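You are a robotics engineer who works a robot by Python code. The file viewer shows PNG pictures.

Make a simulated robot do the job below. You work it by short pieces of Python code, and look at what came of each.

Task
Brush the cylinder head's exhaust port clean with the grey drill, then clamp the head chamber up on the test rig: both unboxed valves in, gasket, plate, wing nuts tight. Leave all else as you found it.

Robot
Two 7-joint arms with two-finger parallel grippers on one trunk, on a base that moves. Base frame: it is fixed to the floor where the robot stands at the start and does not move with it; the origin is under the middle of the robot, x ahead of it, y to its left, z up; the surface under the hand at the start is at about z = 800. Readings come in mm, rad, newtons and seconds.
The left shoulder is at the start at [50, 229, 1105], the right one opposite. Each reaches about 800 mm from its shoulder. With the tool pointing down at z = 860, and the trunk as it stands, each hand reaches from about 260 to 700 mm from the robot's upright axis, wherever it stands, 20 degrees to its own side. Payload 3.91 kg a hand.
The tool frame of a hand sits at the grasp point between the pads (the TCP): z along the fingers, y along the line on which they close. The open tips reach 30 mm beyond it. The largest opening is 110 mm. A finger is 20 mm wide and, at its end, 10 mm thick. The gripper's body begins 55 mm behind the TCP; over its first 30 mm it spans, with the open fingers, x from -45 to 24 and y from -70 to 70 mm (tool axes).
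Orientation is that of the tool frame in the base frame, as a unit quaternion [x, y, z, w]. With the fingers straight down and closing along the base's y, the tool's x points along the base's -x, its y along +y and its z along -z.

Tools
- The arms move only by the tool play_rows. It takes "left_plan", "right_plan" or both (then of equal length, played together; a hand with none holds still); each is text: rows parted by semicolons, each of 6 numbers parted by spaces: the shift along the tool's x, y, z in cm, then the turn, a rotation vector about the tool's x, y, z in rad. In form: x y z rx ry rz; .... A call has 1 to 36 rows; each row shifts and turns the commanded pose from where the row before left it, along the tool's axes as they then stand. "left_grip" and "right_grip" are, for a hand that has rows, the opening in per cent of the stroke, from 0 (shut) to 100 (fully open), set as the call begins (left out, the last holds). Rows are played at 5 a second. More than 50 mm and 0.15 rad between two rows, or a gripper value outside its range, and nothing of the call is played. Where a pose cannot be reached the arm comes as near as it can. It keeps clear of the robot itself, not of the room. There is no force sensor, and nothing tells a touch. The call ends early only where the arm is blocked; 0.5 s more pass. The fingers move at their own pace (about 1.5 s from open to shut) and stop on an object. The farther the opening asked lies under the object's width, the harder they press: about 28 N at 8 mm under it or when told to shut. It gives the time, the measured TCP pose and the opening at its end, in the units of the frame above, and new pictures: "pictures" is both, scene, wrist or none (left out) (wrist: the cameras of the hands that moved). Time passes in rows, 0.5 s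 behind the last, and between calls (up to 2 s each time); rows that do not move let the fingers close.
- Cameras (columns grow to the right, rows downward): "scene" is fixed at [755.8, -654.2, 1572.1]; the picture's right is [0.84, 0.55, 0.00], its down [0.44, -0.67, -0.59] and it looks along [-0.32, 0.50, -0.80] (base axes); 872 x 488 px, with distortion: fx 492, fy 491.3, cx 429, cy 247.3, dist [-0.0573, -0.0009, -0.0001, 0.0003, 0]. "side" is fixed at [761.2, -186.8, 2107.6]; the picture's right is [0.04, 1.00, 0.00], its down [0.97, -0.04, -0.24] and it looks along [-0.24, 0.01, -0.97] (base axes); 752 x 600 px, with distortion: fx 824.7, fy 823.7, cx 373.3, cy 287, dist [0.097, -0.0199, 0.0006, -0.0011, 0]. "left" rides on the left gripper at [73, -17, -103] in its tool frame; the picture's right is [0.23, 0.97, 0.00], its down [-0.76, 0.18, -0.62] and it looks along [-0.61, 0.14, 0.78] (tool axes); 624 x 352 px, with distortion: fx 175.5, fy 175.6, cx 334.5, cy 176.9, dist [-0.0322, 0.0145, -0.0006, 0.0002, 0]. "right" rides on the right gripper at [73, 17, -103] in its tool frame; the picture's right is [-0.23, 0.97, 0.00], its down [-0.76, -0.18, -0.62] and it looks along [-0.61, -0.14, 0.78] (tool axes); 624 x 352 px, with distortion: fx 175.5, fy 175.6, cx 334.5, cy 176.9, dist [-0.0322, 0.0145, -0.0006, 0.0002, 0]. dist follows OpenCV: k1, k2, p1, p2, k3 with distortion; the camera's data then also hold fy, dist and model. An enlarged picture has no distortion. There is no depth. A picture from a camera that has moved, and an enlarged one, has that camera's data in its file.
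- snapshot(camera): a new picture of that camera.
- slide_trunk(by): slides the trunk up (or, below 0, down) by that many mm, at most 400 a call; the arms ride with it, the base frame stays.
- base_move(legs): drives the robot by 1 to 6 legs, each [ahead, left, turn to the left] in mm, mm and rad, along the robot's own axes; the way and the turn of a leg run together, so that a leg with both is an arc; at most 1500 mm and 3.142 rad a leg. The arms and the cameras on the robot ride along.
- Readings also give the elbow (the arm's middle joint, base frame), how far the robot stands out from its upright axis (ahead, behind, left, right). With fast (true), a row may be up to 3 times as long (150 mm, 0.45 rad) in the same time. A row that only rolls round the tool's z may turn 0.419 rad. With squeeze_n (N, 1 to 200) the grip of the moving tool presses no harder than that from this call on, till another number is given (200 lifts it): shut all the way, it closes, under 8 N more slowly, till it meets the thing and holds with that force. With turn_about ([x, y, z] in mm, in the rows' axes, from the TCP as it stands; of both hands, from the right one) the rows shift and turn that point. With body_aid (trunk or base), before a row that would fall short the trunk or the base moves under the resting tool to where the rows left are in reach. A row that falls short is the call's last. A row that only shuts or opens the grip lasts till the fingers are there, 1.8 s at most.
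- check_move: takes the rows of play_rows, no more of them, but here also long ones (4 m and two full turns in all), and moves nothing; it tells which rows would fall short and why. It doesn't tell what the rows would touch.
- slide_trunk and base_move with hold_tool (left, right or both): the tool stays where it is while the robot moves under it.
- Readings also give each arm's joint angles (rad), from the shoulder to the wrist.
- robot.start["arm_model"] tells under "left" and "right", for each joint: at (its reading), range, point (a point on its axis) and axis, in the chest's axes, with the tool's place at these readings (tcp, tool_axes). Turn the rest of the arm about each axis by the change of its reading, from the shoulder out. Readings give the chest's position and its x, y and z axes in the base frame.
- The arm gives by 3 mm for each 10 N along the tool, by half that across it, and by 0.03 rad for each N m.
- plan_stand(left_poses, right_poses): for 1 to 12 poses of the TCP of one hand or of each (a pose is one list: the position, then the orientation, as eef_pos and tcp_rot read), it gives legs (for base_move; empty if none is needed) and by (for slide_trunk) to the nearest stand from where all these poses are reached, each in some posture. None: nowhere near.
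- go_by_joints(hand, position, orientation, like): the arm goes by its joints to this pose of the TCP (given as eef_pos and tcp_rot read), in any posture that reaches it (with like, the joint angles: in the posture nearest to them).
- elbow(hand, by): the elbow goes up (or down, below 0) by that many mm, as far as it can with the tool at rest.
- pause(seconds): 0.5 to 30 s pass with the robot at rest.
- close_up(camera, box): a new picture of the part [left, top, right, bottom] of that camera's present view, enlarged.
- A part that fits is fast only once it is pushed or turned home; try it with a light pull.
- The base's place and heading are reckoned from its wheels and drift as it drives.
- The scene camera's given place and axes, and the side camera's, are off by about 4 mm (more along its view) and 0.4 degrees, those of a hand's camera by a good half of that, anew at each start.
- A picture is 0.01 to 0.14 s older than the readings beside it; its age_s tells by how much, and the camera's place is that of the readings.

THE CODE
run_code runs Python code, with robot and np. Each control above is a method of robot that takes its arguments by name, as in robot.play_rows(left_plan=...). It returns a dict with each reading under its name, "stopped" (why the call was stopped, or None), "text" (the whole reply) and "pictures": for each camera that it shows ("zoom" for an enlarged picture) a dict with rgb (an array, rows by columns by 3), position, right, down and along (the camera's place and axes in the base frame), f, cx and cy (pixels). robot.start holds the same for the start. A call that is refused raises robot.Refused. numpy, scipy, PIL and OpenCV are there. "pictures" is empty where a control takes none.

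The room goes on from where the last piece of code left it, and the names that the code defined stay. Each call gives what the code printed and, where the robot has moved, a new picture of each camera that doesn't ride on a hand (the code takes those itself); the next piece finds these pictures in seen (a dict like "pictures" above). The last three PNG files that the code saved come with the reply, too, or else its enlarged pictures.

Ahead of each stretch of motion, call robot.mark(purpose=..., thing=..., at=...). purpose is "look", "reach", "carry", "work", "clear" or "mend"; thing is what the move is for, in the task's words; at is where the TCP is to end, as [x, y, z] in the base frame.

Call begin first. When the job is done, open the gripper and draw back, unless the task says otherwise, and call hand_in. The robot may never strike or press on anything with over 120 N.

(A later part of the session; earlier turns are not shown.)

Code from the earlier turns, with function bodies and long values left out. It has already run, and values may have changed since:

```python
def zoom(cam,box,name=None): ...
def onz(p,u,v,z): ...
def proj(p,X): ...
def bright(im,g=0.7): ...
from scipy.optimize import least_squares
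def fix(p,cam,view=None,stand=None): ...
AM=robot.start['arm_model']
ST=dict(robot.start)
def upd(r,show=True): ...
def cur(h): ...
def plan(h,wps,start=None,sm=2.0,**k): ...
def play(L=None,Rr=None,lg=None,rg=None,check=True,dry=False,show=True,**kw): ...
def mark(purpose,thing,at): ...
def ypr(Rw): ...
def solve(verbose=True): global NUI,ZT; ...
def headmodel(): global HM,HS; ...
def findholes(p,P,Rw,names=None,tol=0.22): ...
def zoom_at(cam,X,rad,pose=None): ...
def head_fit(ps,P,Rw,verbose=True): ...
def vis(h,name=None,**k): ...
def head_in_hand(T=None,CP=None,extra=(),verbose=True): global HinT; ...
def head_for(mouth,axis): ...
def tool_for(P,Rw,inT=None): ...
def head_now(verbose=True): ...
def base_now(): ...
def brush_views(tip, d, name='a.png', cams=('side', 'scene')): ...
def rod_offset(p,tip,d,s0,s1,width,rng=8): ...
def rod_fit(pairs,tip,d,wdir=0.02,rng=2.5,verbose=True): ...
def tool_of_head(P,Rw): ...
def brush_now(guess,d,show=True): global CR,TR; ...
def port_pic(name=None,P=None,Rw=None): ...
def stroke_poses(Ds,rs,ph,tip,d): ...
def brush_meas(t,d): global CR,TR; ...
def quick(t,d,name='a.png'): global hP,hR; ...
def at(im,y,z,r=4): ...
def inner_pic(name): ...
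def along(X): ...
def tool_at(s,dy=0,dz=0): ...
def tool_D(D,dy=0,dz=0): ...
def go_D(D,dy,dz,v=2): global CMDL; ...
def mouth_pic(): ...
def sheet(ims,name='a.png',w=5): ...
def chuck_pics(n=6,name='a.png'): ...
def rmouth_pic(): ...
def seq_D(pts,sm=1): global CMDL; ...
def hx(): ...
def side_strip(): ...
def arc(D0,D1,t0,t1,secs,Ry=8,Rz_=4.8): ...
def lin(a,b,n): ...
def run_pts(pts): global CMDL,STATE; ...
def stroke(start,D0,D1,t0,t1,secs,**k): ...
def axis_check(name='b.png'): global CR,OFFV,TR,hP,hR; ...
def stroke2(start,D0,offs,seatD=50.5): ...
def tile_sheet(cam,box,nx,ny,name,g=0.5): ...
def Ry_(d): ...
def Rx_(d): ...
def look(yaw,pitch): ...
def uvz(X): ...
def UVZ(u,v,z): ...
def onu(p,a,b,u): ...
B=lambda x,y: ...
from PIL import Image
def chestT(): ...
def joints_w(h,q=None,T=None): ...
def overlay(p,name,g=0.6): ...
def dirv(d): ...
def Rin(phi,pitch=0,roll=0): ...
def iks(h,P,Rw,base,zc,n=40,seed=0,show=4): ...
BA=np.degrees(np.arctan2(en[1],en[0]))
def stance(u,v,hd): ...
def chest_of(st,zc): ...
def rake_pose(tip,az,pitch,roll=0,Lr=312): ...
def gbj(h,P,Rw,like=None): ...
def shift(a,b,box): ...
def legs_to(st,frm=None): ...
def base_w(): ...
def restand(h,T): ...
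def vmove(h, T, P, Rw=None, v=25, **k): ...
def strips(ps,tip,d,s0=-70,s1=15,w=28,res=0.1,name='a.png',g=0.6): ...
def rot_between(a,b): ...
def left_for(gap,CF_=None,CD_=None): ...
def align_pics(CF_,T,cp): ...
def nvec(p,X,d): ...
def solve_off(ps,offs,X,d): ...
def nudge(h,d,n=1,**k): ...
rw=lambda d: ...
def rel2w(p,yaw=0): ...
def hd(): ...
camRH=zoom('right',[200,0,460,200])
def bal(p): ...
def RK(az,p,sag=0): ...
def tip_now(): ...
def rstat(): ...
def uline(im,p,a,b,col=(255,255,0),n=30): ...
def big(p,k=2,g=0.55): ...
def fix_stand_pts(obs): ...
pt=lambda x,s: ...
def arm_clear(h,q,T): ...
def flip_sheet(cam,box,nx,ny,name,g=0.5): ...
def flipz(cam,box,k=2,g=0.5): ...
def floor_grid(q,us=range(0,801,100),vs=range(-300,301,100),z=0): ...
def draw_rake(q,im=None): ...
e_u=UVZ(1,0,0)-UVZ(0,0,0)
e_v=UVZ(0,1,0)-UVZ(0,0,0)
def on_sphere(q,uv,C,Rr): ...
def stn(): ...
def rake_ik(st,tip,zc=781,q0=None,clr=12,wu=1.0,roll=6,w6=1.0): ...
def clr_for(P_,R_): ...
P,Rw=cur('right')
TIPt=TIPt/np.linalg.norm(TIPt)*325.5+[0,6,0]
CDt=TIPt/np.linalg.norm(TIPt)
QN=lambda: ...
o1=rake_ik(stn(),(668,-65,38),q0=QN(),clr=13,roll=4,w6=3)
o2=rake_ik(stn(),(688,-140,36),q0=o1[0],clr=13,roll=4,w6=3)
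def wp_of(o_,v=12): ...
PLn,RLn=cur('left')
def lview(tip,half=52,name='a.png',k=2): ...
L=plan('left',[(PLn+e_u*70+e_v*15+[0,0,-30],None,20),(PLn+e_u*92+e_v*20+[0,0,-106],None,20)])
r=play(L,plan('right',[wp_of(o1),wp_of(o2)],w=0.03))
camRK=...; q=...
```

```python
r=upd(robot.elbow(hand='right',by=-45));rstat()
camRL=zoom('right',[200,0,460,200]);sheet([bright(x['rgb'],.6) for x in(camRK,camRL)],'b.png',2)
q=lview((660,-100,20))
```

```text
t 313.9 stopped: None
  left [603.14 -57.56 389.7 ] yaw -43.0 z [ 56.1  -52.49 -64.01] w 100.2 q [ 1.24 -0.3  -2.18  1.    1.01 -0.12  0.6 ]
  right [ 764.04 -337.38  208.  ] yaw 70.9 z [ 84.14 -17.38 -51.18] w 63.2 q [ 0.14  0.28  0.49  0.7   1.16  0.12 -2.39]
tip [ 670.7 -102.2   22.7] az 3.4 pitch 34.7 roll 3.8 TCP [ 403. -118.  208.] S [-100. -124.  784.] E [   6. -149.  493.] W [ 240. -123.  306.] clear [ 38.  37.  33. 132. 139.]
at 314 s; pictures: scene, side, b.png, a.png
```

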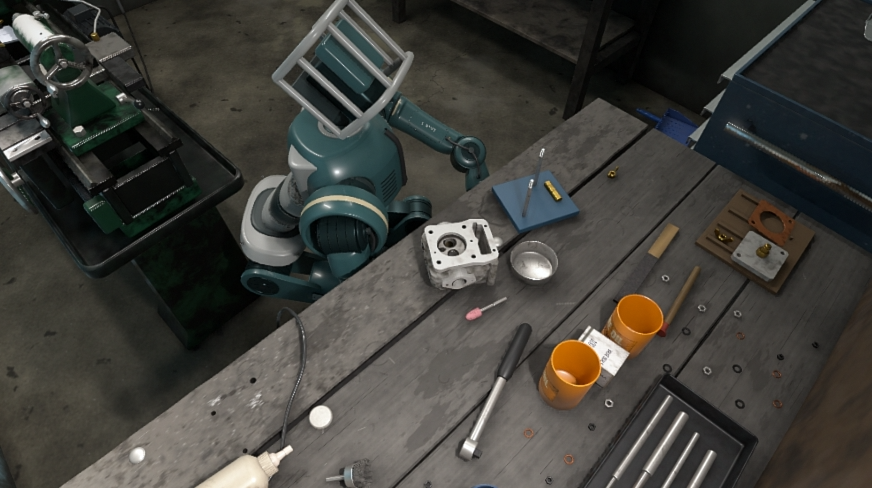

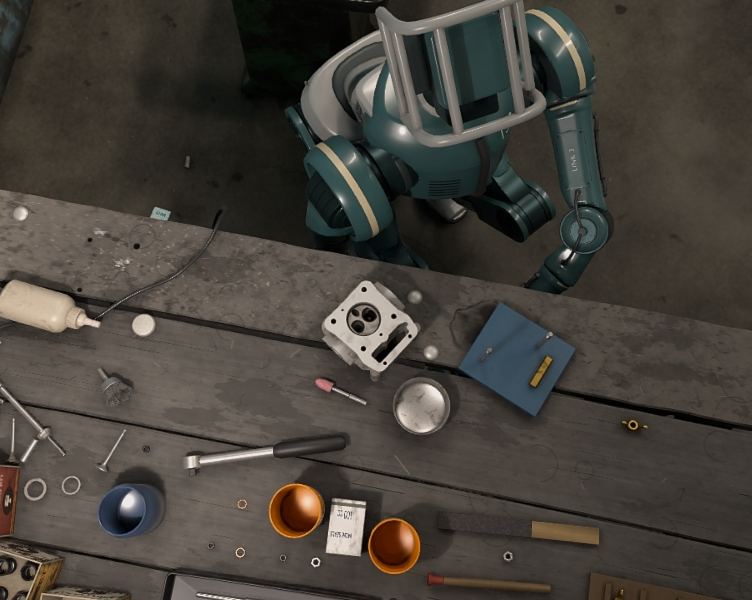

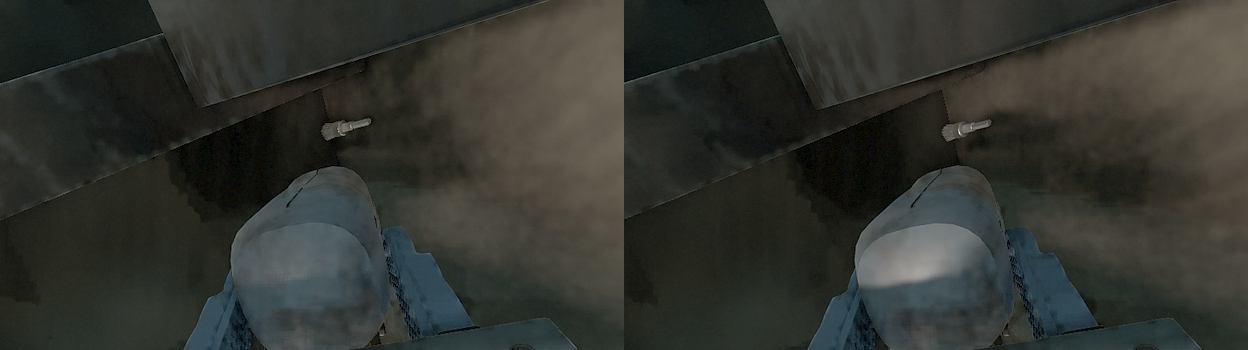

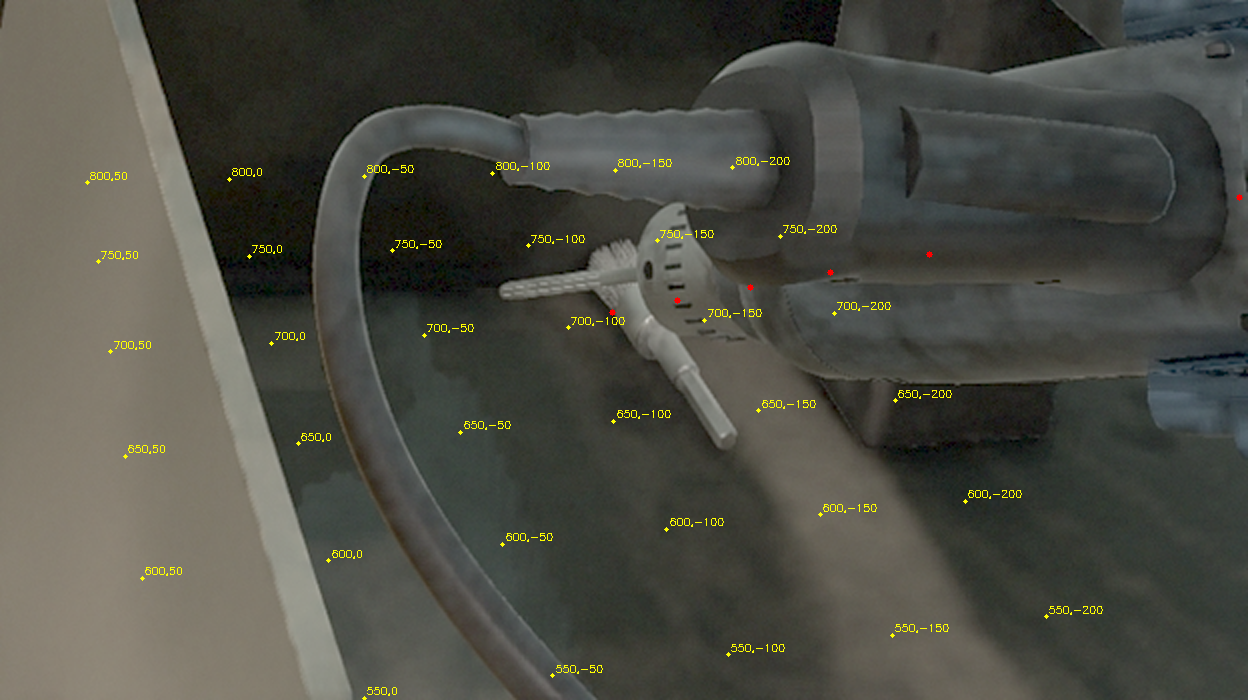

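```python
def set_tip(q,uv):
    global TIPt,CDt
    P,Rw=cur('right');X=on_sphere(q,uv,P,324.0);TIPt=Rw.T@(X-P);CDt=TIPt-[5,0,0];CDt/=np.linalg.norm(CDt);print('tip',uvz(X),'in tool',TIPt)
set_tip(q,(503,293))
def shelf_clear(P,Rw):
    m=1e9;sx=np.cross([0,1,0],CDt);sx/=np.linalg.norm(sx);sy=np.cross(CDt,sx)
    pts=[np.array([5,0,0])+CDt*s+k*(a*sx+b*sy) for s,k in((-20,1),(20,1),(60,1),(100,1),(125,1),(165,.6)) for a,b in((36,0),(32,20),(20,29),(32,-20))]
    pts+=[np.array(c,float) for c in[(24,70,-55),(24,70,-85),(92,35,-85),(10,48,30),(10,55,0)]]
    for c in pts:
        u,v,z=uvz(P+Rw@c);m=min(m,np.hypot(max(v+189,0),max(z-172,0,135-z)))
    return m
def rake_ik(st,tip,zc=782,q0=None,clr=12,wu=1.0,roll=6,up=0.2,sh=10):
    T=chest_of(st,zc);rg=np.array(AM['right']['range']);q0=np.array(QN() if q0 is None else q0)
    def f(q):
        pts,ax,P,Rw=joints_w('right',q,T);c=arm_clear('right',q,T);S,E,W=pts[1],pts[3],pts[5];n=np.cross(W-S,[0,0,1.]);n/=np.linalg.norm(n)
        return np.r_[(uvz(P+Rw@TIPt)-tip)*[wu,1,1],(Rw[2,0]+np.sin(np.radians(roll))*np.hypot(Rw[0,2],Rw[1,2]))*200,3*np.minimum(c-clr,0),(q[5]*np.cos(q[4])-up)*100,q[5]*np.sin(q[4])*3,((E-S)@n-10)*0.1,min(shelf_clear(P,Rw)-sh,0)]
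    s=least_squares(f,q0,bounds=(rg[:,0]+.03,rg[:,1]-.03))
    pts,ax,P,Rw=joints_w('right',s.x,T)
    return s.x,uvz(P+Rw@TIPt),arm_clear('right',s.x,T)[:3].round(),uvz(pts[3]).round(),uvz(pts[5]).round(),uvz(P).round(),round(np.degrees(np.arcsin(-Rw[2,2])),1),round(shelf_clear(P,Rw))
for st in(stn(),stance(-296,50,45),stance(-296,90,45)):
    for u in(760,680): print(*rake_ik(st,(u,-141,5),wu=0.1 if u>700 else 1,roll=8,clr=12))
```

```text
tip [669.4  -63.29  31.79] in tool [-48.09  17.78 319.92]
[ 0.35  0.28  0.82  0.37  0.66  0.25 -2.07] [ 679.81 -140.84    5.64] [38. 24. 12.] [  51. -112.  511.] [ 255. -108.  290.] [ 412. -139.  187.] 32.6 10
[ 0.35  0.28  0.8   0.37  0.69  0.25 -2.07] [ 679.4  -140.87    5.48] [38. 24. 12.] [  51. -113.  511.] [ 254. -108.  289.] [ 411. -139.  187.] 32.6 10
[ 0.29  0.33  0.81  0.37  0.45  0.22 -1.8 ] [ 678.41 -140.9     5.65] [37. 23. 12.] [ 49. -90. 509.] [ 252. -108.  287.] [ 409. -139.  186.] 32.3 10
[ 0.29  0.33  0.83  0.38  0.43  0.21 -1.8 ] [ 678.85 -140.87    5.92] [37. 23. 12.] [ 49. -90. 509.] [ 252. -108.  288.] [ 410. -139.  186.] 32.3 10
[ 0.25  0.37  0.83  0.37  0.36  0.21 -1.68] [ 674.49 -140.9     5.69] [37. 24. 12.] [ 49. -65. 510.] [249. -97. 288.] [ 406. -132.  186.] 32.4 15
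[ 0.26  0.36  0.87  0.38  0.36  0.2  -1.72] [ 676.99 -140.64    7.41] [37. 23. 12.] [ 50. -62. 510.] [252. -93. 291.] [ 408. -130.  188.] 32.5 17
at 314 s; pictures: none, as the robot has not moved
```

```python
o1=rake_ik(stn(),(672,-75,40),roll=7,up=0.25);o2=rake_ik(stn(),(682,-141,34),roll=8,up=0.25);print(*o1);print(*o2)
mark('mend','rake, beside the fallen brush',wp_of(o2)[0])
r=play(None,plan('right',[wp_of(o1,9),wp_of(o2,9)],w=0.025));rstat()
camRM=zoom('right',[200,0,460,200]);sheet([bright(x['rgb'],.6) for x in(camRL,camRM)],'b.png',2)
q=lview((660,-120,20))
```

```text
[ 0.18  0.25  0.68  0.55  0.    0.25 -1.35] [672. -75.  40.] [38. 36. 32.] [  11. -139.  492.] [ 224. -141.  280.] [ 394. -135.  195.] 26.8 18
[ 0.26  0.28  0.56  0.42  0.84  0.37 -1.99] [ 682.   -140.98   34.  ] [38. 30. 21.] [  32. -124.  501.] [ 232. -108.  277.] [ 398. -139.  190.] 27.2 10
t 314.9 stopped: stopped in row 1 (right hand): the arm was blocked (arm near the robot's body); the commanded pose is now the measured one
  left [603.14 -57.56 389.7 ] yaw -42.9 z [ 56.25 -52.3  -64.04] w 100.2 q [ 1.24 -0.3  -2.18  1.    1.01 -0.12  0.6 ]
  right [ 762.35 -339.89  203.7 ] yaw 70.9 z [ 84.14 -17.38 -51.18] w 63.1 q [ 0.13  0.3   0.42  0.67  1.16  0.15 -2.32]
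clock: 314.9
left_eef_pos: [600.8, -56.5, 389.7]
left_tcp_rot: [0.332, 0.842, -0.156, 0.394]
left_gripper_width: 100.2
left_joint angles: [1.241, -0.297, -2.176, 0.998, 1.009, -0.124, 0.6]
left_elbow: [312.7, 212.0, 679.0]
right_eef_pos: [759.0, -339.4, 203.7]
right_tcp_rot: [-0.525, 0.693, -0.373, 0.324]
right_gripper_width: 63.1
right_joint angles: [0.134, 0.305, 0.421, 0.667, 1.161, 0.147, -2.32]
right_elbow: [369.1, -279.6, 496.7]
right joints allow a turn about the tool's z of: [5.411, -2.443]
trunk travel left (down, up): [-4.0, 499.0]
robot x, y, heading: [103.7, -61.8, 0.558]
stands out: [488.0, 295.0, 295.0, 625.0]
chest position: [105.2, -60.1, 784.4]
chest axes: [[0.8475, 0.5308, -0.0013], [-0.5308, 0.8475, 0.0017], [0.002, -0.0007, 1.0]]
stopped in row 1 (right hand): the arm was blocked (arm near the robot's body); the commanded pose is now the measured one
tip [668.3 -66.1  27.5] az 12.7 pitch 32.8 roll 3.8 TCP [ 402. -121.  204.] S [-100. -124.  784.] E [  11. -154.  496.] W [ 239. -124.  302.] clear [ 38.  36.  31. 129. 136.]
at 315 s; pictures: scene, side, b.png, a.png
```

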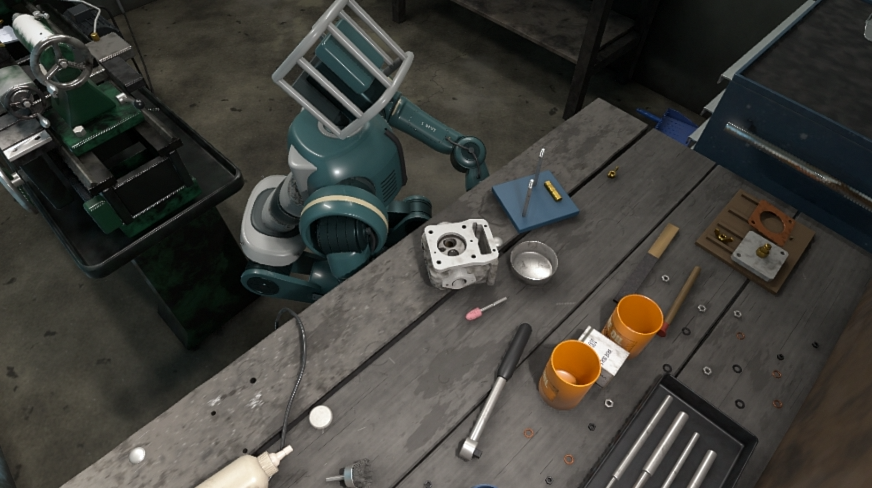

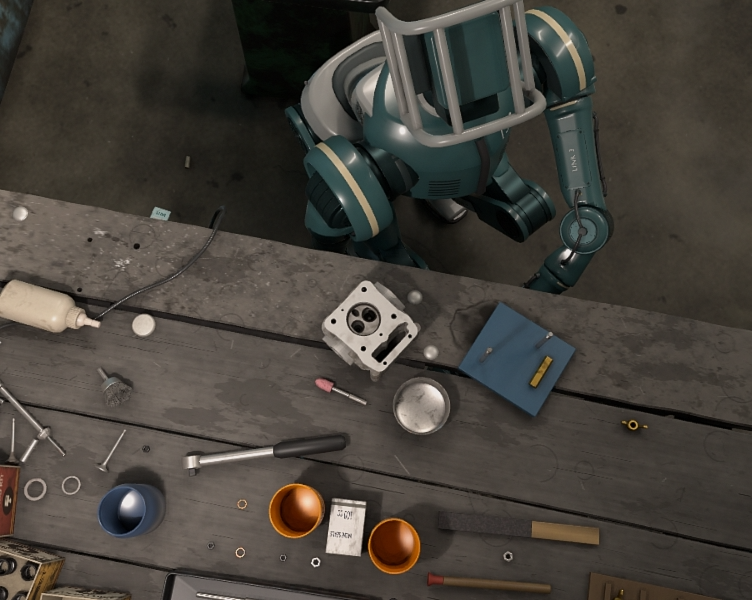

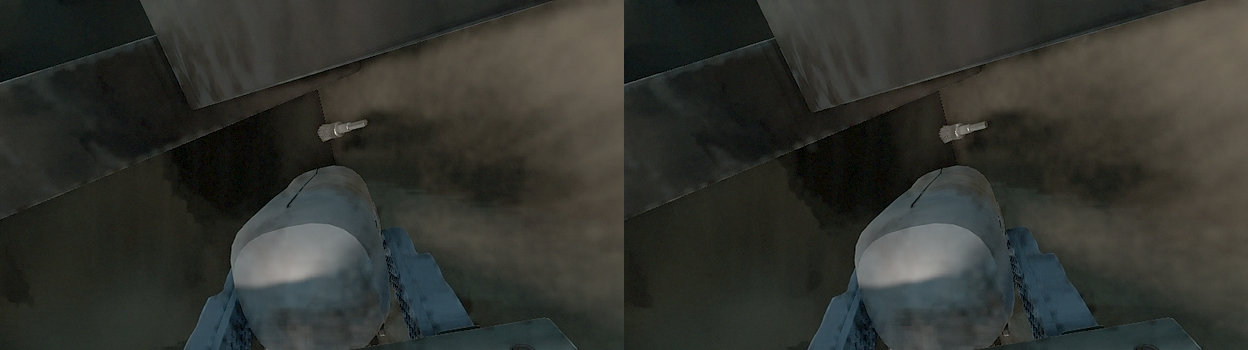

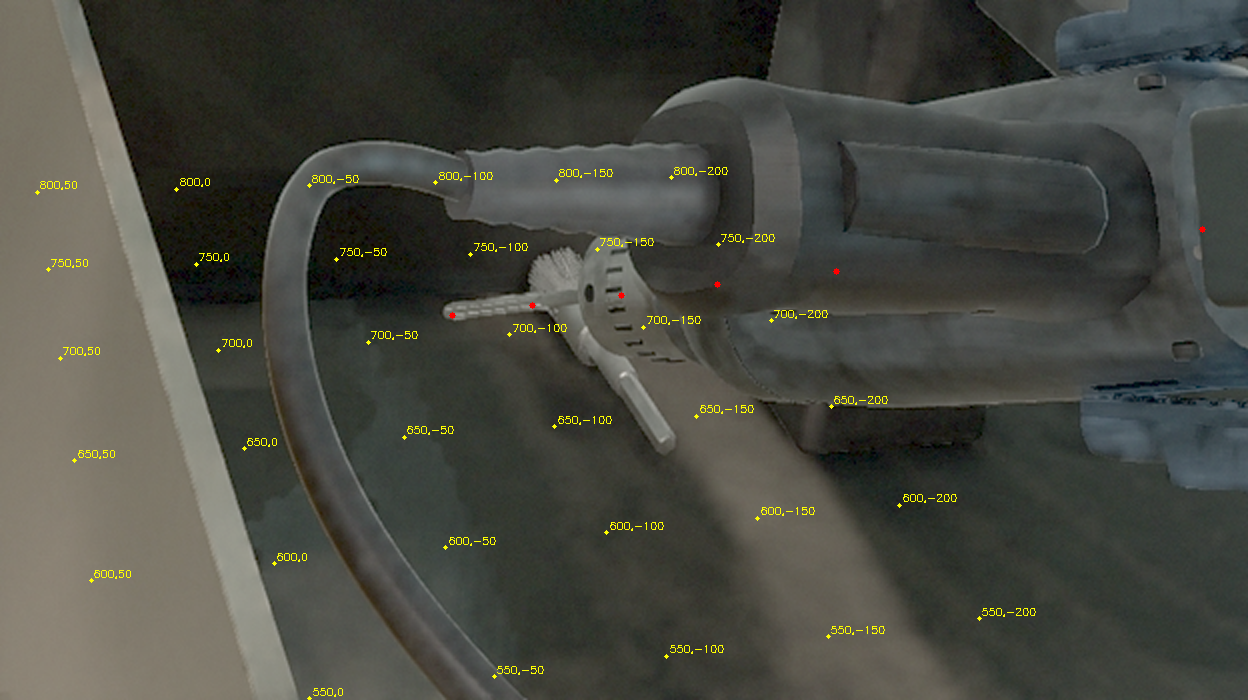

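```python
PLn,RLn=cur('left')
mark('look','fallen brush',PLn+e_v*45-e_u*10+[0,0,-20])
r=play(plan('left',[(PLn+e_v*45-e_u*10+[0,0,-20],look(BA-34,50),15)]));rstat();print(uvz(joints_w('left')[0][3]))
```

```text
t 316.7 stopped: None
  left [602.18 -12.46 370.4 ] yaw -46.8 z [ 52.59 -55.66 -64.31] w 100.2 q [ 1.34 -0.34 -2.5   0.94  1.06  0.16  0.78]
  right [ 762.35 -339.79  203.7 ] yaw 70.9 z [ 84.14 -17.38 -51.18] w 63.1 q [ 0.13  0.3   0.42  0.67  1.16  0.15 -2.32]
tip [668.3 -66.   27.5] az 12.7 pitch 32.8 roll 3.8 TCP [ 402. -121.  204.] S [-100. -124.  784.] E [  11. -154.  495.] W [ 239. -123.  302.] clear [ 38.  36.  31. 130. 137.]
[-149.18  315.8   703.07]
at 317 s; pictures: scene, side
```

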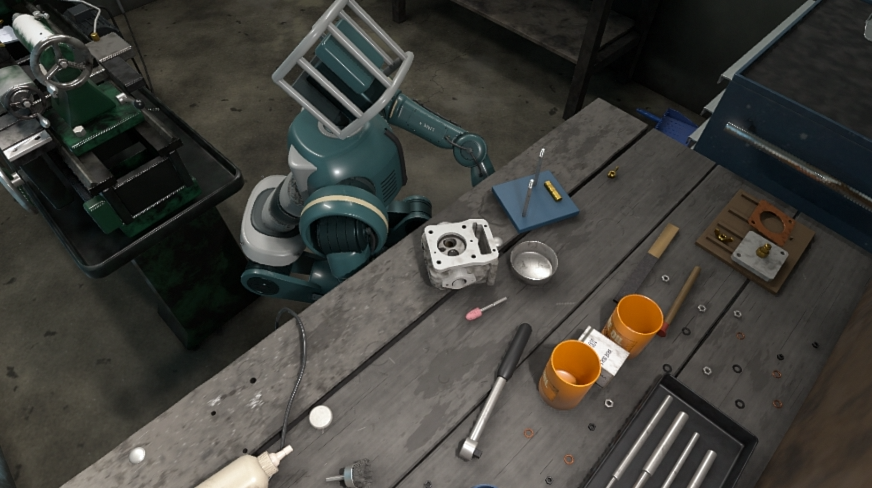

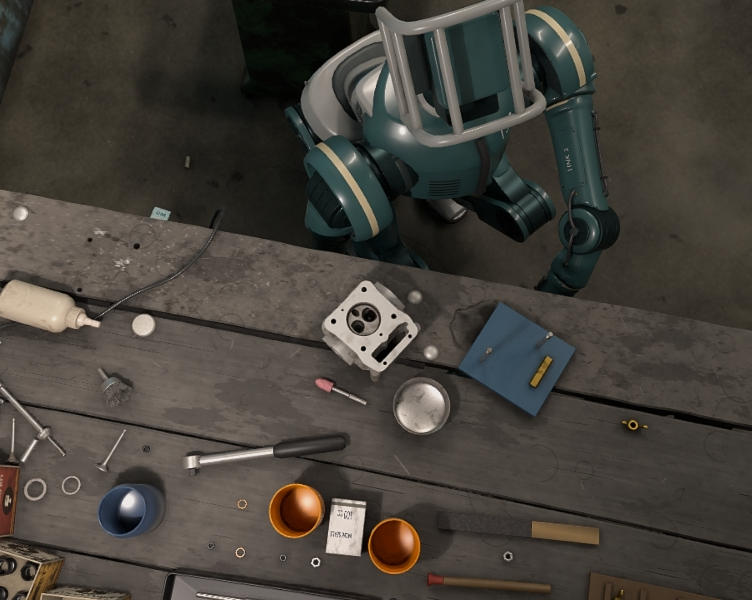

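```python
r=upd(robot.elbow(hand='left',by=-70));print(uvz(joints_w('left')[0][3]))
o1=rake_ik(stn(),(673,-78,42),roll=7,up=0.22);o2=rake_ik(stn(),(682,-141,36),roll=8,up=0.22);print(*o1);print(*o2)
mark('mend','rake, beside the fallen brush',wp_of(o2)[0])
r=play(None,plan('right',[wp_of(o1,10),wp_of(o2,12)],w=0.03));rstat()
camRM=zoom('right',[200,0,460,200]);sheet([bright(x['rgb'],.6) for x in(camRL,camRM)],'b.png',2)
q=lview((660,-120,20))
```

```text
t 319.8 stopped: None
  left [602.48 -12.56 370.4 ] yaw -46.9 z [ 52.52 -55.69 -64.34] w 100.2 q [ 1.09 -0.16 -1.94  0.93 -1.34  0.23  2.58]
  right [ 762.04 -337.89  205.5 ] yaw 70.9 z [ 84.14 -17.38 -51.18] w 63.1 q [ 0.16  0.27  0.52  0.65  0.86  0.12 -2.13]
[-189.71  341.3   638.64]
[ 0.16  0.24  0.69  0.6   0.    0.22 -1.36] [673. -78.  42.] [37. 37. 33.] [   7. -138.  490.] [ 226. -140.  284.] [ 395. -135.  198.] 27.0 20
[ 0.24  0.26  0.59  0.48  0.88  0.35 -2.05] [ 682.   -140.98   36.  ] [37. 31. 24.] [  26. -125.  498.] [ 232. -109.  280.] [ 398. -139.  193.] 27.3 10
t 323.7 stopped: None
  left [602.48 -12.76 370.3 ] yaw -46.9 z [ 52.52 -55.69 -64.34] w 100.2 q [ 1.09 -0.16 -1.94  0.93 -1.34  0.23  2.58]
  right [ 755.81 -356.51  192.6 ] yaw 49.2 z [ 81.46 -35.05 -46.21] w 63.1 q [ 0.26  0.29  0.49  0.42  0.94  0.38 -2.02]
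tip [ 682.6 -139.6   35.3] az 0.8 pitch 28.8 roll 8.3 TCP [ 399. -139.  193.] S [ -99. -123.  785.] E [  36. -127.  505.] W [ 234. -108.  280.] clear [ 37.  28.  18. 120. 127.]
at 324 s; pictures: scene, side, b.png, a.png
```

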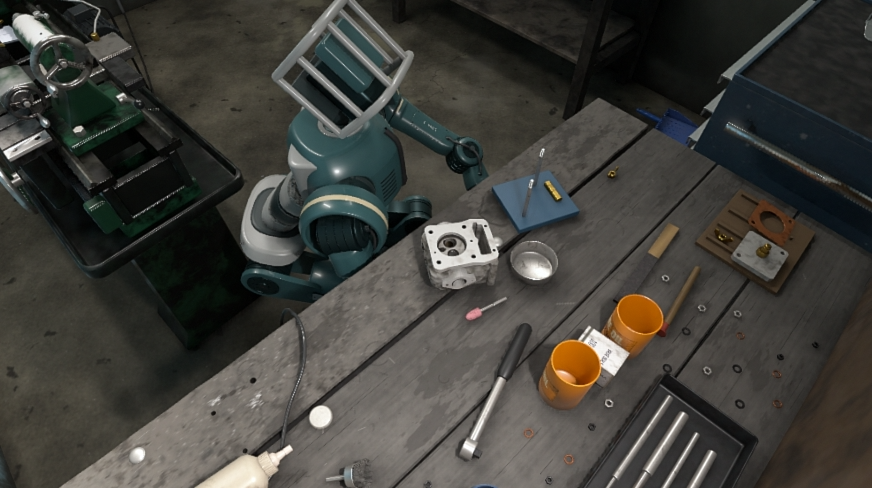

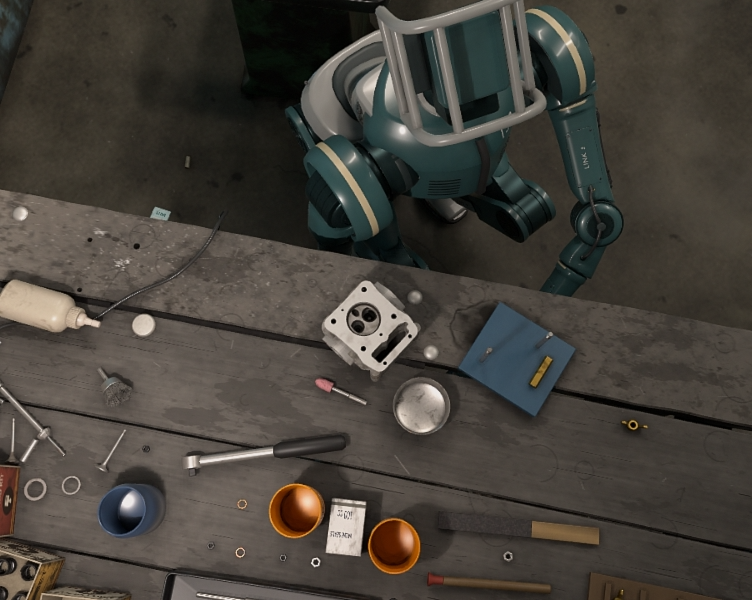

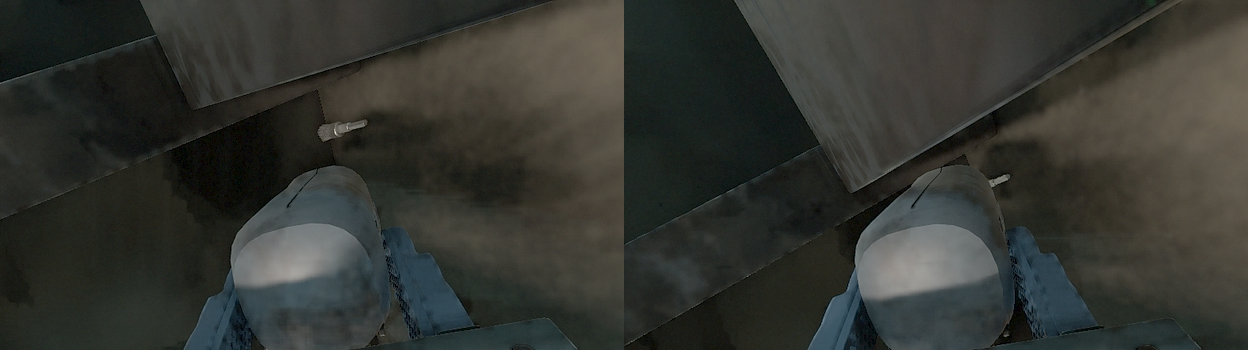

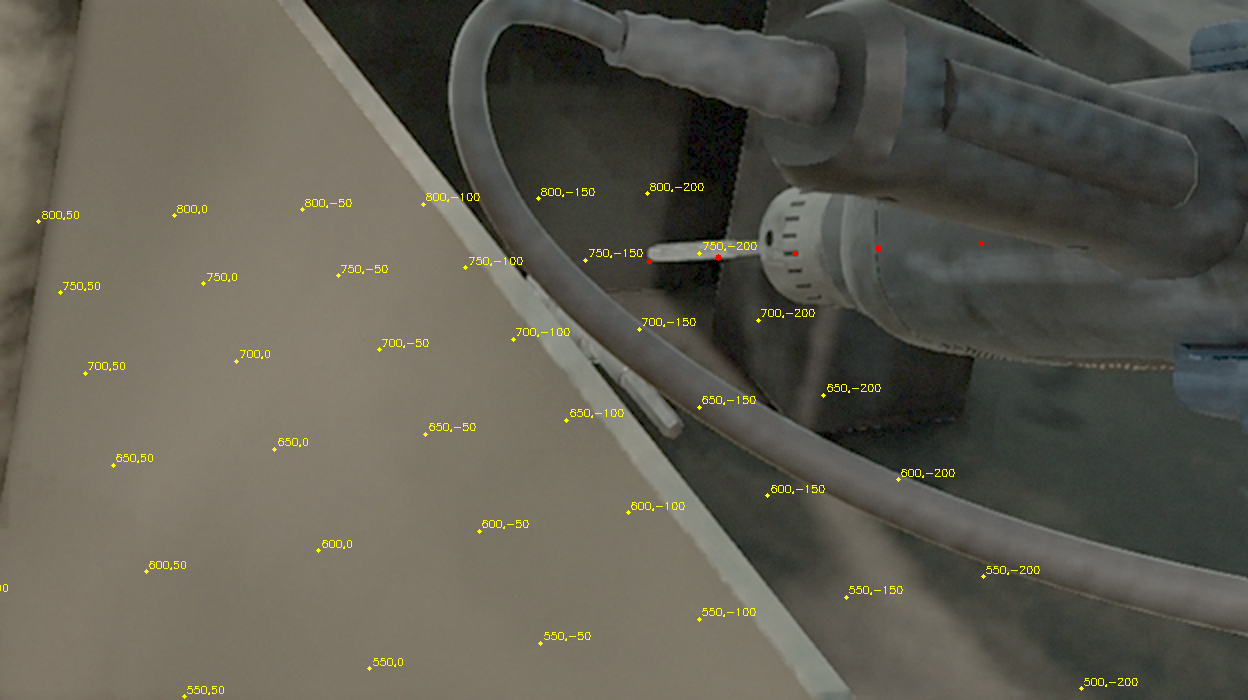

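```python
set_tip(q,(651,254))
zc=ST['chest position'][2]
print(*rake_ik(stn(),(760,-139,5),zc=zc,wu=0.1,roll=8,up=0.16,clr=8))
o3=rake_ik(stn(),(680,-139,5),zc=zc,roll=8,up=0.17,clr=8);print(*o3)
r=play(None,plan('right',[wp_of(o3,8)],w=0.025));rstat()
q=lview((660,-120,20))
```

```text
tip [ 683.73 -140.28   37.3 ] in tool [-47.93  15.41 320.06]
[ 0.35  0.29  0.79  0.37  0.77  0.22 -2.15] [ 681.88 -138.86    5.63] [37. 22.  8.] [  54. -114.  515.] [ 261. -111.  297.] [ 416. -140.  191.] 33.8 10
[ 0.34  0.31  0.68  0.35  0.85  0.25 -2.12] [ 679.78 -138.94    5.18] [37. 22.  8.] [  54. -118.  515.] [ 256. -110.  293.] [ 412. -139.  188.] 33.3 10
t 325.6 stopped: None
  left [602.38 -12.76 370.4 ] yaw -47.1 z [ 52.37 -55.94 -64.25] w 100.2 q [ 1.09 -0.16 -1.94  0.93 -1.34  0.23  2.58]
  right [ 765.62 -359.88  187.2 ] yaw 53.0 z [ 76.57 -33.12 -55.13] w 63.1 q [ 0.33  0.33  0.58  0.34  0.97  0.27 -2.15]
tip [ 676.4 -138.7    3.3] az 1.3 pitch 34.4 roll 7.6 TCP [ 410. -140.  187.] S [ -99. -123.  785.] E [  56. -122.  515.] W [ 256. -110.  291.] clear [ 37.  22.   7. 111. 118.]
at 326 s; pictures: scene, side, a.png
```

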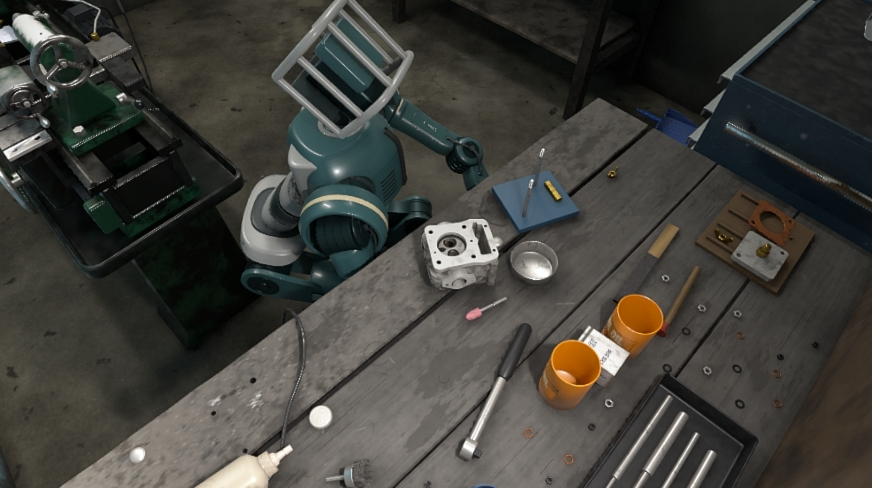

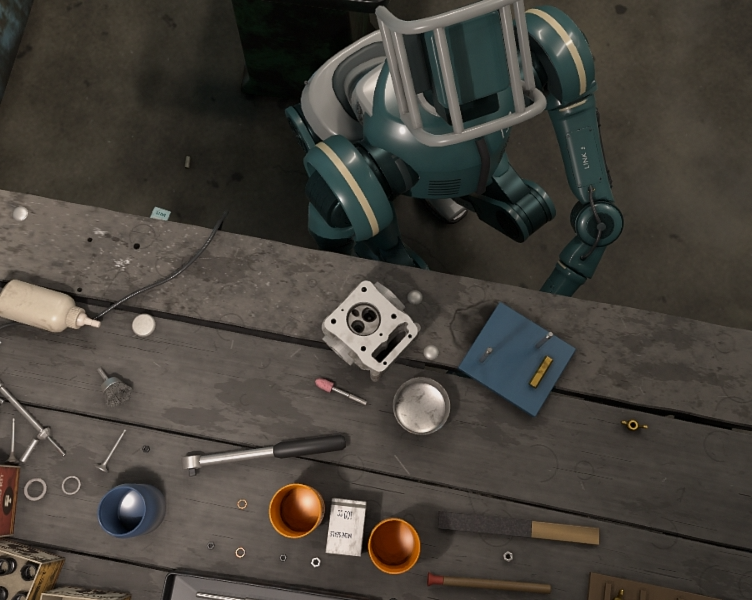

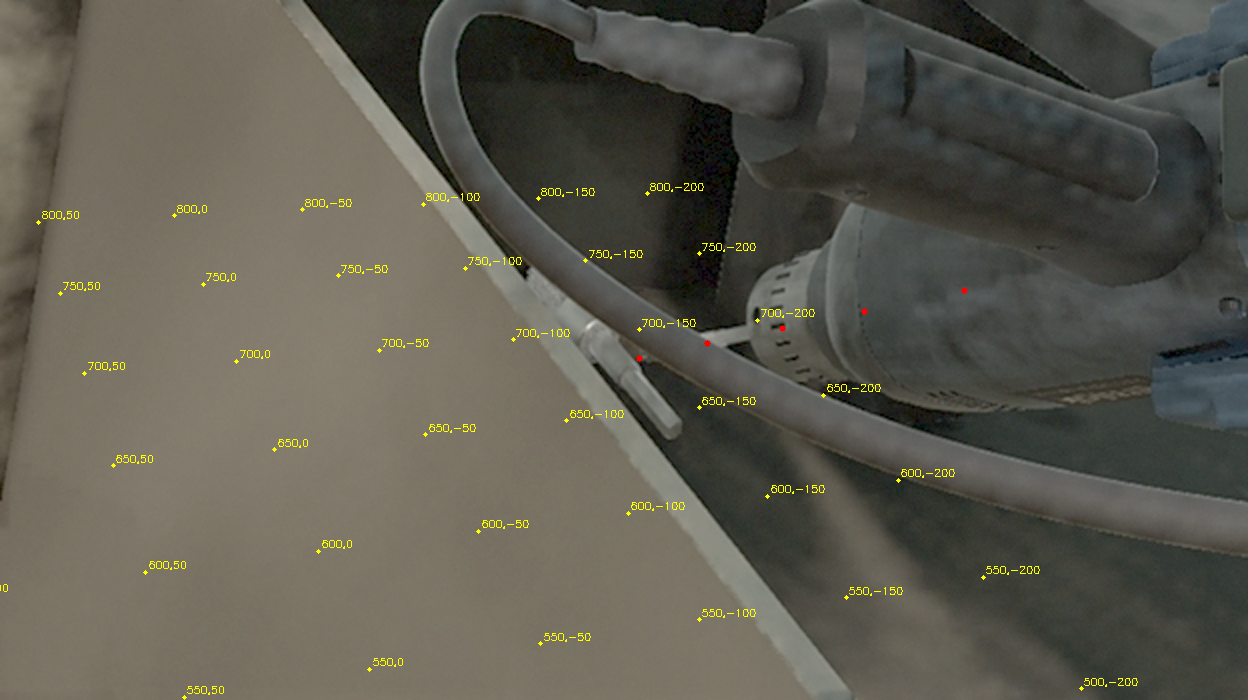

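```python
o4=rake_ik(stn(),(681,-128,6),zc=zc,roll=8,up=0.16,clr=8);o5=rake_ik(stn(),(678,-96,6),zc=zc,roll=8,up=0.16,clr=8,q0=o4[0]);print(*o4);print(*o5)
mark('mend','fallen brush, rake it out',wp_of(o5)[0])
PLn,RLn=cur('left');L=plan('left',[(PLn-e_v*42+[0,0,12],None,12)])
r=play(L,plan('right',[wp_of(o4,4),wp_of(o5,4)],w=0.014));rstat();print(uvz(joints_w('left')[0][3]))
q=lview((650,-80,10),60)
camRM=zoom('right',[200,0,460,200]);sheet([bright(x['rgb'],.6) for x in(camRL,camRM)],'b.png',2)
```

```text
[ 0.32  0.33  0.58  0.35  0.85  0.24 -2.04] [ 680.93 -127.98    6.06] [37. 22.  8.] [  54. -126.  515.] [ 256. -118.  292.] [ 413. -140.  188.] 33.1 10
[ 0.27  0.36  0.56  0.39  0.35  0.17 -1.56] [678. -96.   6.] [37. 23. 10.] [  51. -139.  514.] [ 257. -140.  294.] [ 415. -142.  190.] 33.4 10
t 328.9 stopped: None
  left [592.82 -53.39 382.4 ] yaw -47.0 z [ 52.22 -55.96 -64.36] w 100.2 q [ 1.28 -0.31 -2.29  1.   -1.36  0.02  3.03]
  right [ 770.23 -362.36  189.9 ] yaw 62.2 z [ 80.89 -20.19 -55.22] w 63.3 q [ 0.27  0.41  0.28  0.36  0.86  0.21 -1.8 ]
tip [677.6 -96.7   5.8] az 10.6 pitch 34.4 roll 7.7 TCP [ 415. -141.  190.] S [ -99. -123.  785.] E [  57. -147.  517.] W [ 257. -138.  293.] clear [ 37.  21.   6. 109. 116.]
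[-152.8   317.12  689.93]
at 329 s; pictures: scene, side, a.png, b.png
```

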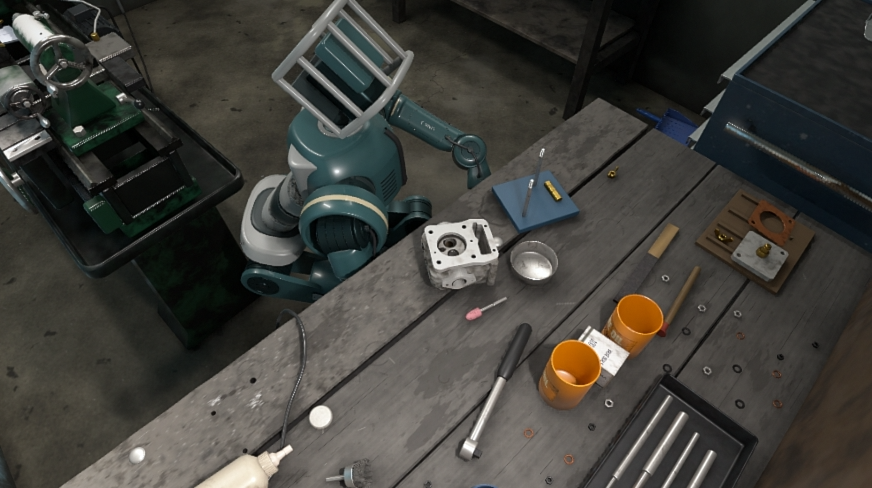

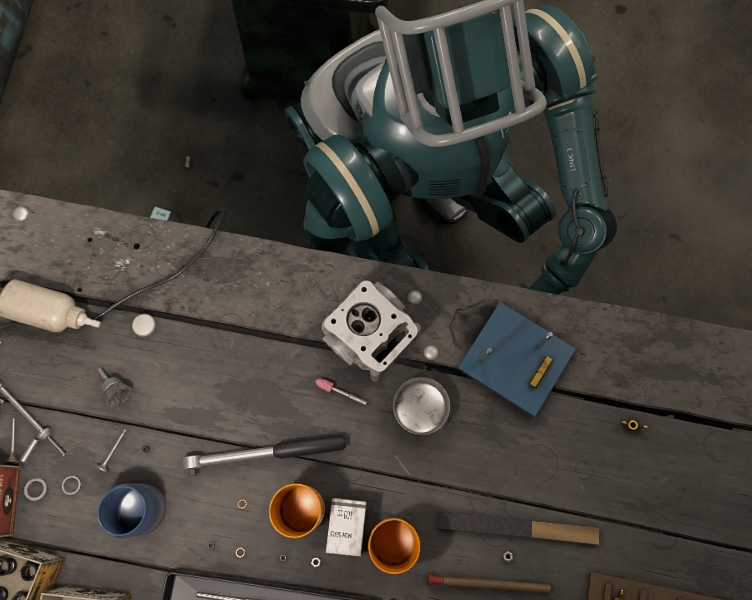

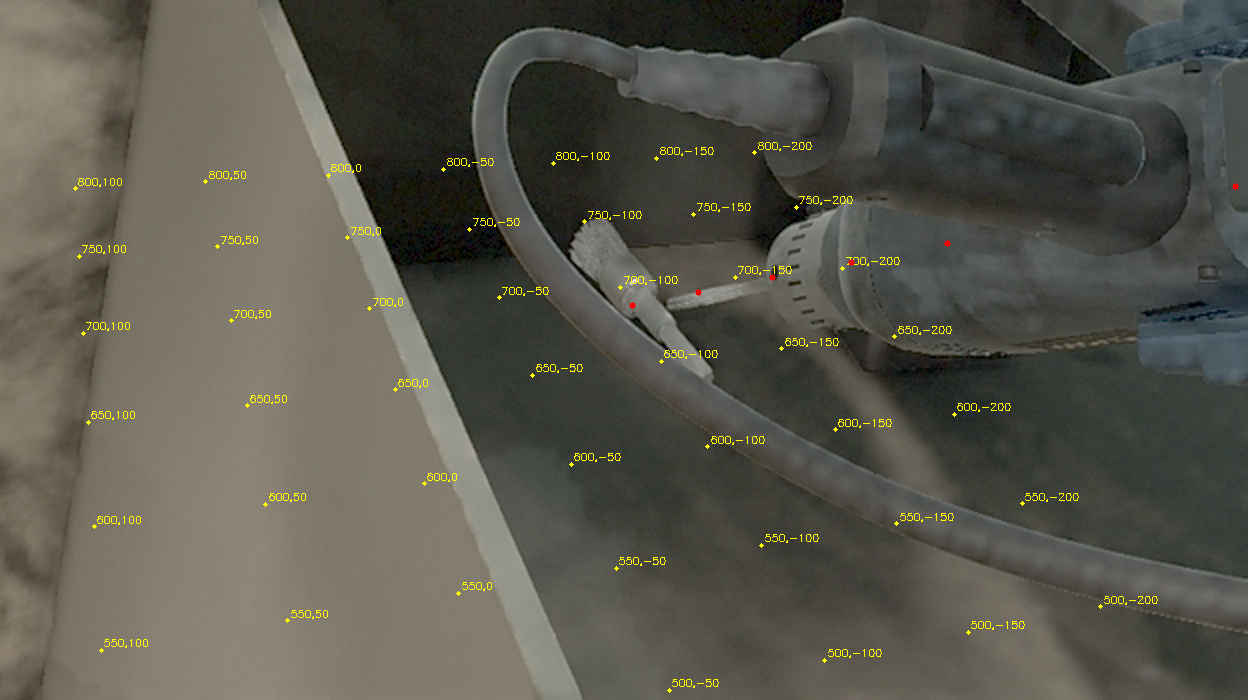

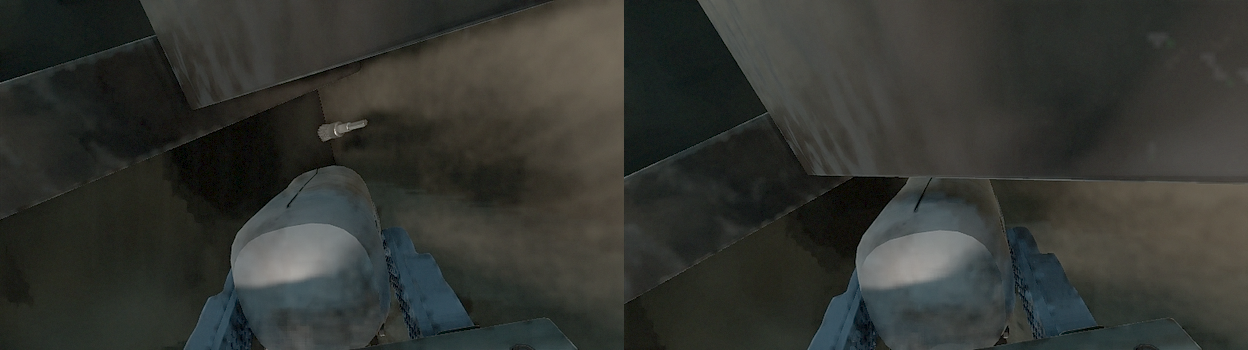

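```python
def brush_from(q,uv0,uv1):
    a=uvz(onz(q,*uv0,3.6));b=uvz(onz(q,*uv1,10));print('brush end',a.round(1),'tip',b.round(1),'len %.1f ang %.1f'%(np.linalg.norm(b-a),np.degrees(np.arctan2(b[1]-a[1],b[0]-a[0]))));return a,b
p=fix(robot.snapshot(camera='left')['pictures']['left'],'left');u,v=proj(p,UVZ(675,-105,5))[0]
q2=flipz('left',[int(u-52),int(v-29),int(u+52),int(v+30)],4,0.45);H,W=q2['rgb'].shape[:2]
Image.fromarray(q2['rgb'][H//2-350:H//2+350,W//2-550:W//2+550]).save('a.png');print(W//2-550,H//2-350)
Ba,Bb=brush_from(q,(706,374),(590,237))
```

```text
698 350
brush end [ 634.1 -111.7    3.6] tip [720.3 -91.7  10. ] len 88.7 ang 13.1
at 329 s; pictures: a.png
```

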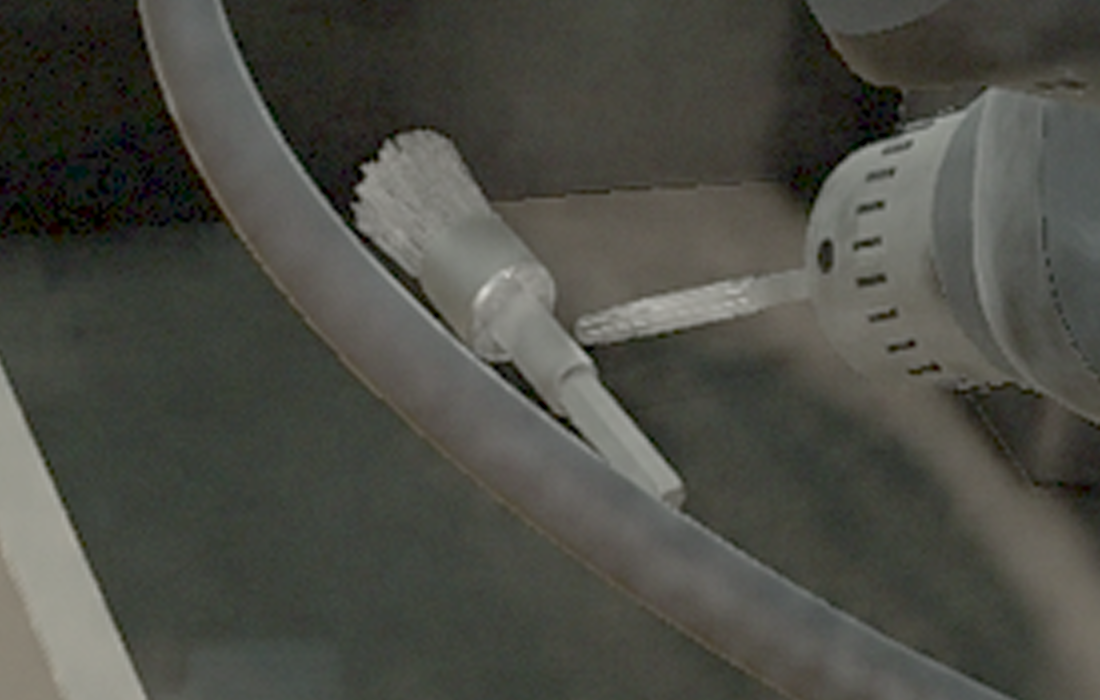

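```python
print(uvz(onz(q2,580+698,333+350,2.5)));set_tip(q2,(580+698,333+350));Ba,Bb=brush_from(q2,(675+698,499+350),(392+698,168+350))
zc=ST['chest position'][2]
print(*rake_ik(stn(),(760,-70,7),zc=zc,wu=0.1,roll=8,up=0.13,clr=7))
o4=rake_ik(stn(),(681,-100,7),zc=zc,roll=8,up=0.13,clr=7);o5=rake_ik(stn(),(674,-62,7),zc=zc,roll=8,up=0.13,clr=7,q0=o4[0]);print(*o4);print(*o5)
```

```text
[ 680.6  -113.21    2.5 ]
tip [ 678.42 -112.19    3.88] in tool [-32.47  14.29 322.05]
brush end [ 632.1 -112.2    3.6] tip [722.9 -91.   10. ] len 93.4 ang 13.1
[ 0.35  0.3   0.65  0.39  0.49  0.14 -1.86] [686.1  -70.05   7.6 ] [37. 22.  7.] [  56. -114.  516.] [ 267. -100.  302.] [ 424. -101.  196.] 34.1 32
[ 0.27  0.36  0.59  0.42  0.    0.13 -1.27] [ 681. -100.    7.] [37. 24. 10.] [  50. -142.  513.] [ 263. -146.  301.] [ 420. -141.  195.] 33.9 11
[ 0.26  0.32  0.57  0.46 -0.    0.13 -1.29] [674. -62.   7.] [37. 26. 15.] [  42. -134.  509.] [ 256. -127.  298.] [ 414. -115.  193.] 33.5 28
at 329 s; pictures: none, as the robot has not moved
```

```python
def stroke(pts,v=5,w=0.016,roll=8,up=0.16,clr=8,go=True):
    zc=ST['chest position'][2];q0=QN();W=[]
    for t in pts:
        o_=rake_ik(stn(),t[:3],zc=zc,roll=roll,up=up,clr=clr,q0=q0);q0=o_[0];print(*o_);W.append(wp_of(o_,t[3] if len(t)>3 else v))
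    if not go: return
    mark('mend','fallen brush, rake it out',W[-1][0])
    r=play(None,plan('right',W,w=w));rstat();return r
stroke([(680,-106,7),(677,-85,7),(670,-62,7)])
q=lview((660,-70,10),52)
```

```text
[ 0.27  0.35  0.57  0.4   0.23  0.16 -1.46] [ 680. -106.    7.] [37. 24. 11.] [  49. -140.  513.] [ 257. -142.  295.] [ 416. -141.  191.] 33.2 10
[ 0.26  0.35  0.57  0.41  0.    0.16 -1.27] [677. -85.   7.] [37. 25. 12.] [  47. -140.  512.] [ 256. -140.  295.] [ 415. -132.  191.] 33.2 20
[ 0.25  0.31  0.58  0.46 -0.    0.16 -1.29] [670. -62.   7.] [37. 27. 17.] [  38. -135.  507.] [ 248. -128.  292.] [ 408. -116.  189.] 32.7 23
t 331.9 stopped: None
  left [592.82 -53.29 382.3 ] yaw -47.0 z [ 52.22 -55.96 -64.36] w 100.2 q [ 1.28 -0.31 -2.29  1.   -1.36  0.02  3.03]
  right [ 767.63 -335.57  186.1 ] yaw 66.1 z [ 83.01 -12.07 -54.44] w 63.3 q [ 0.24  0.41  0.14  0.4   0.81  0.22 -1.67]
tip [667.7 -60.1   3. ] az 13.0 pitch 34.2 roll 8.6 TCP [ 406. -116.  186.] S [ -99. -123.  785.] E [  51. -150.  514.] W [ 249. -128.  289.] clear [ 37.  23.   9. 112. 119.]
at 332 s; pictures: scene, side, a.png
```

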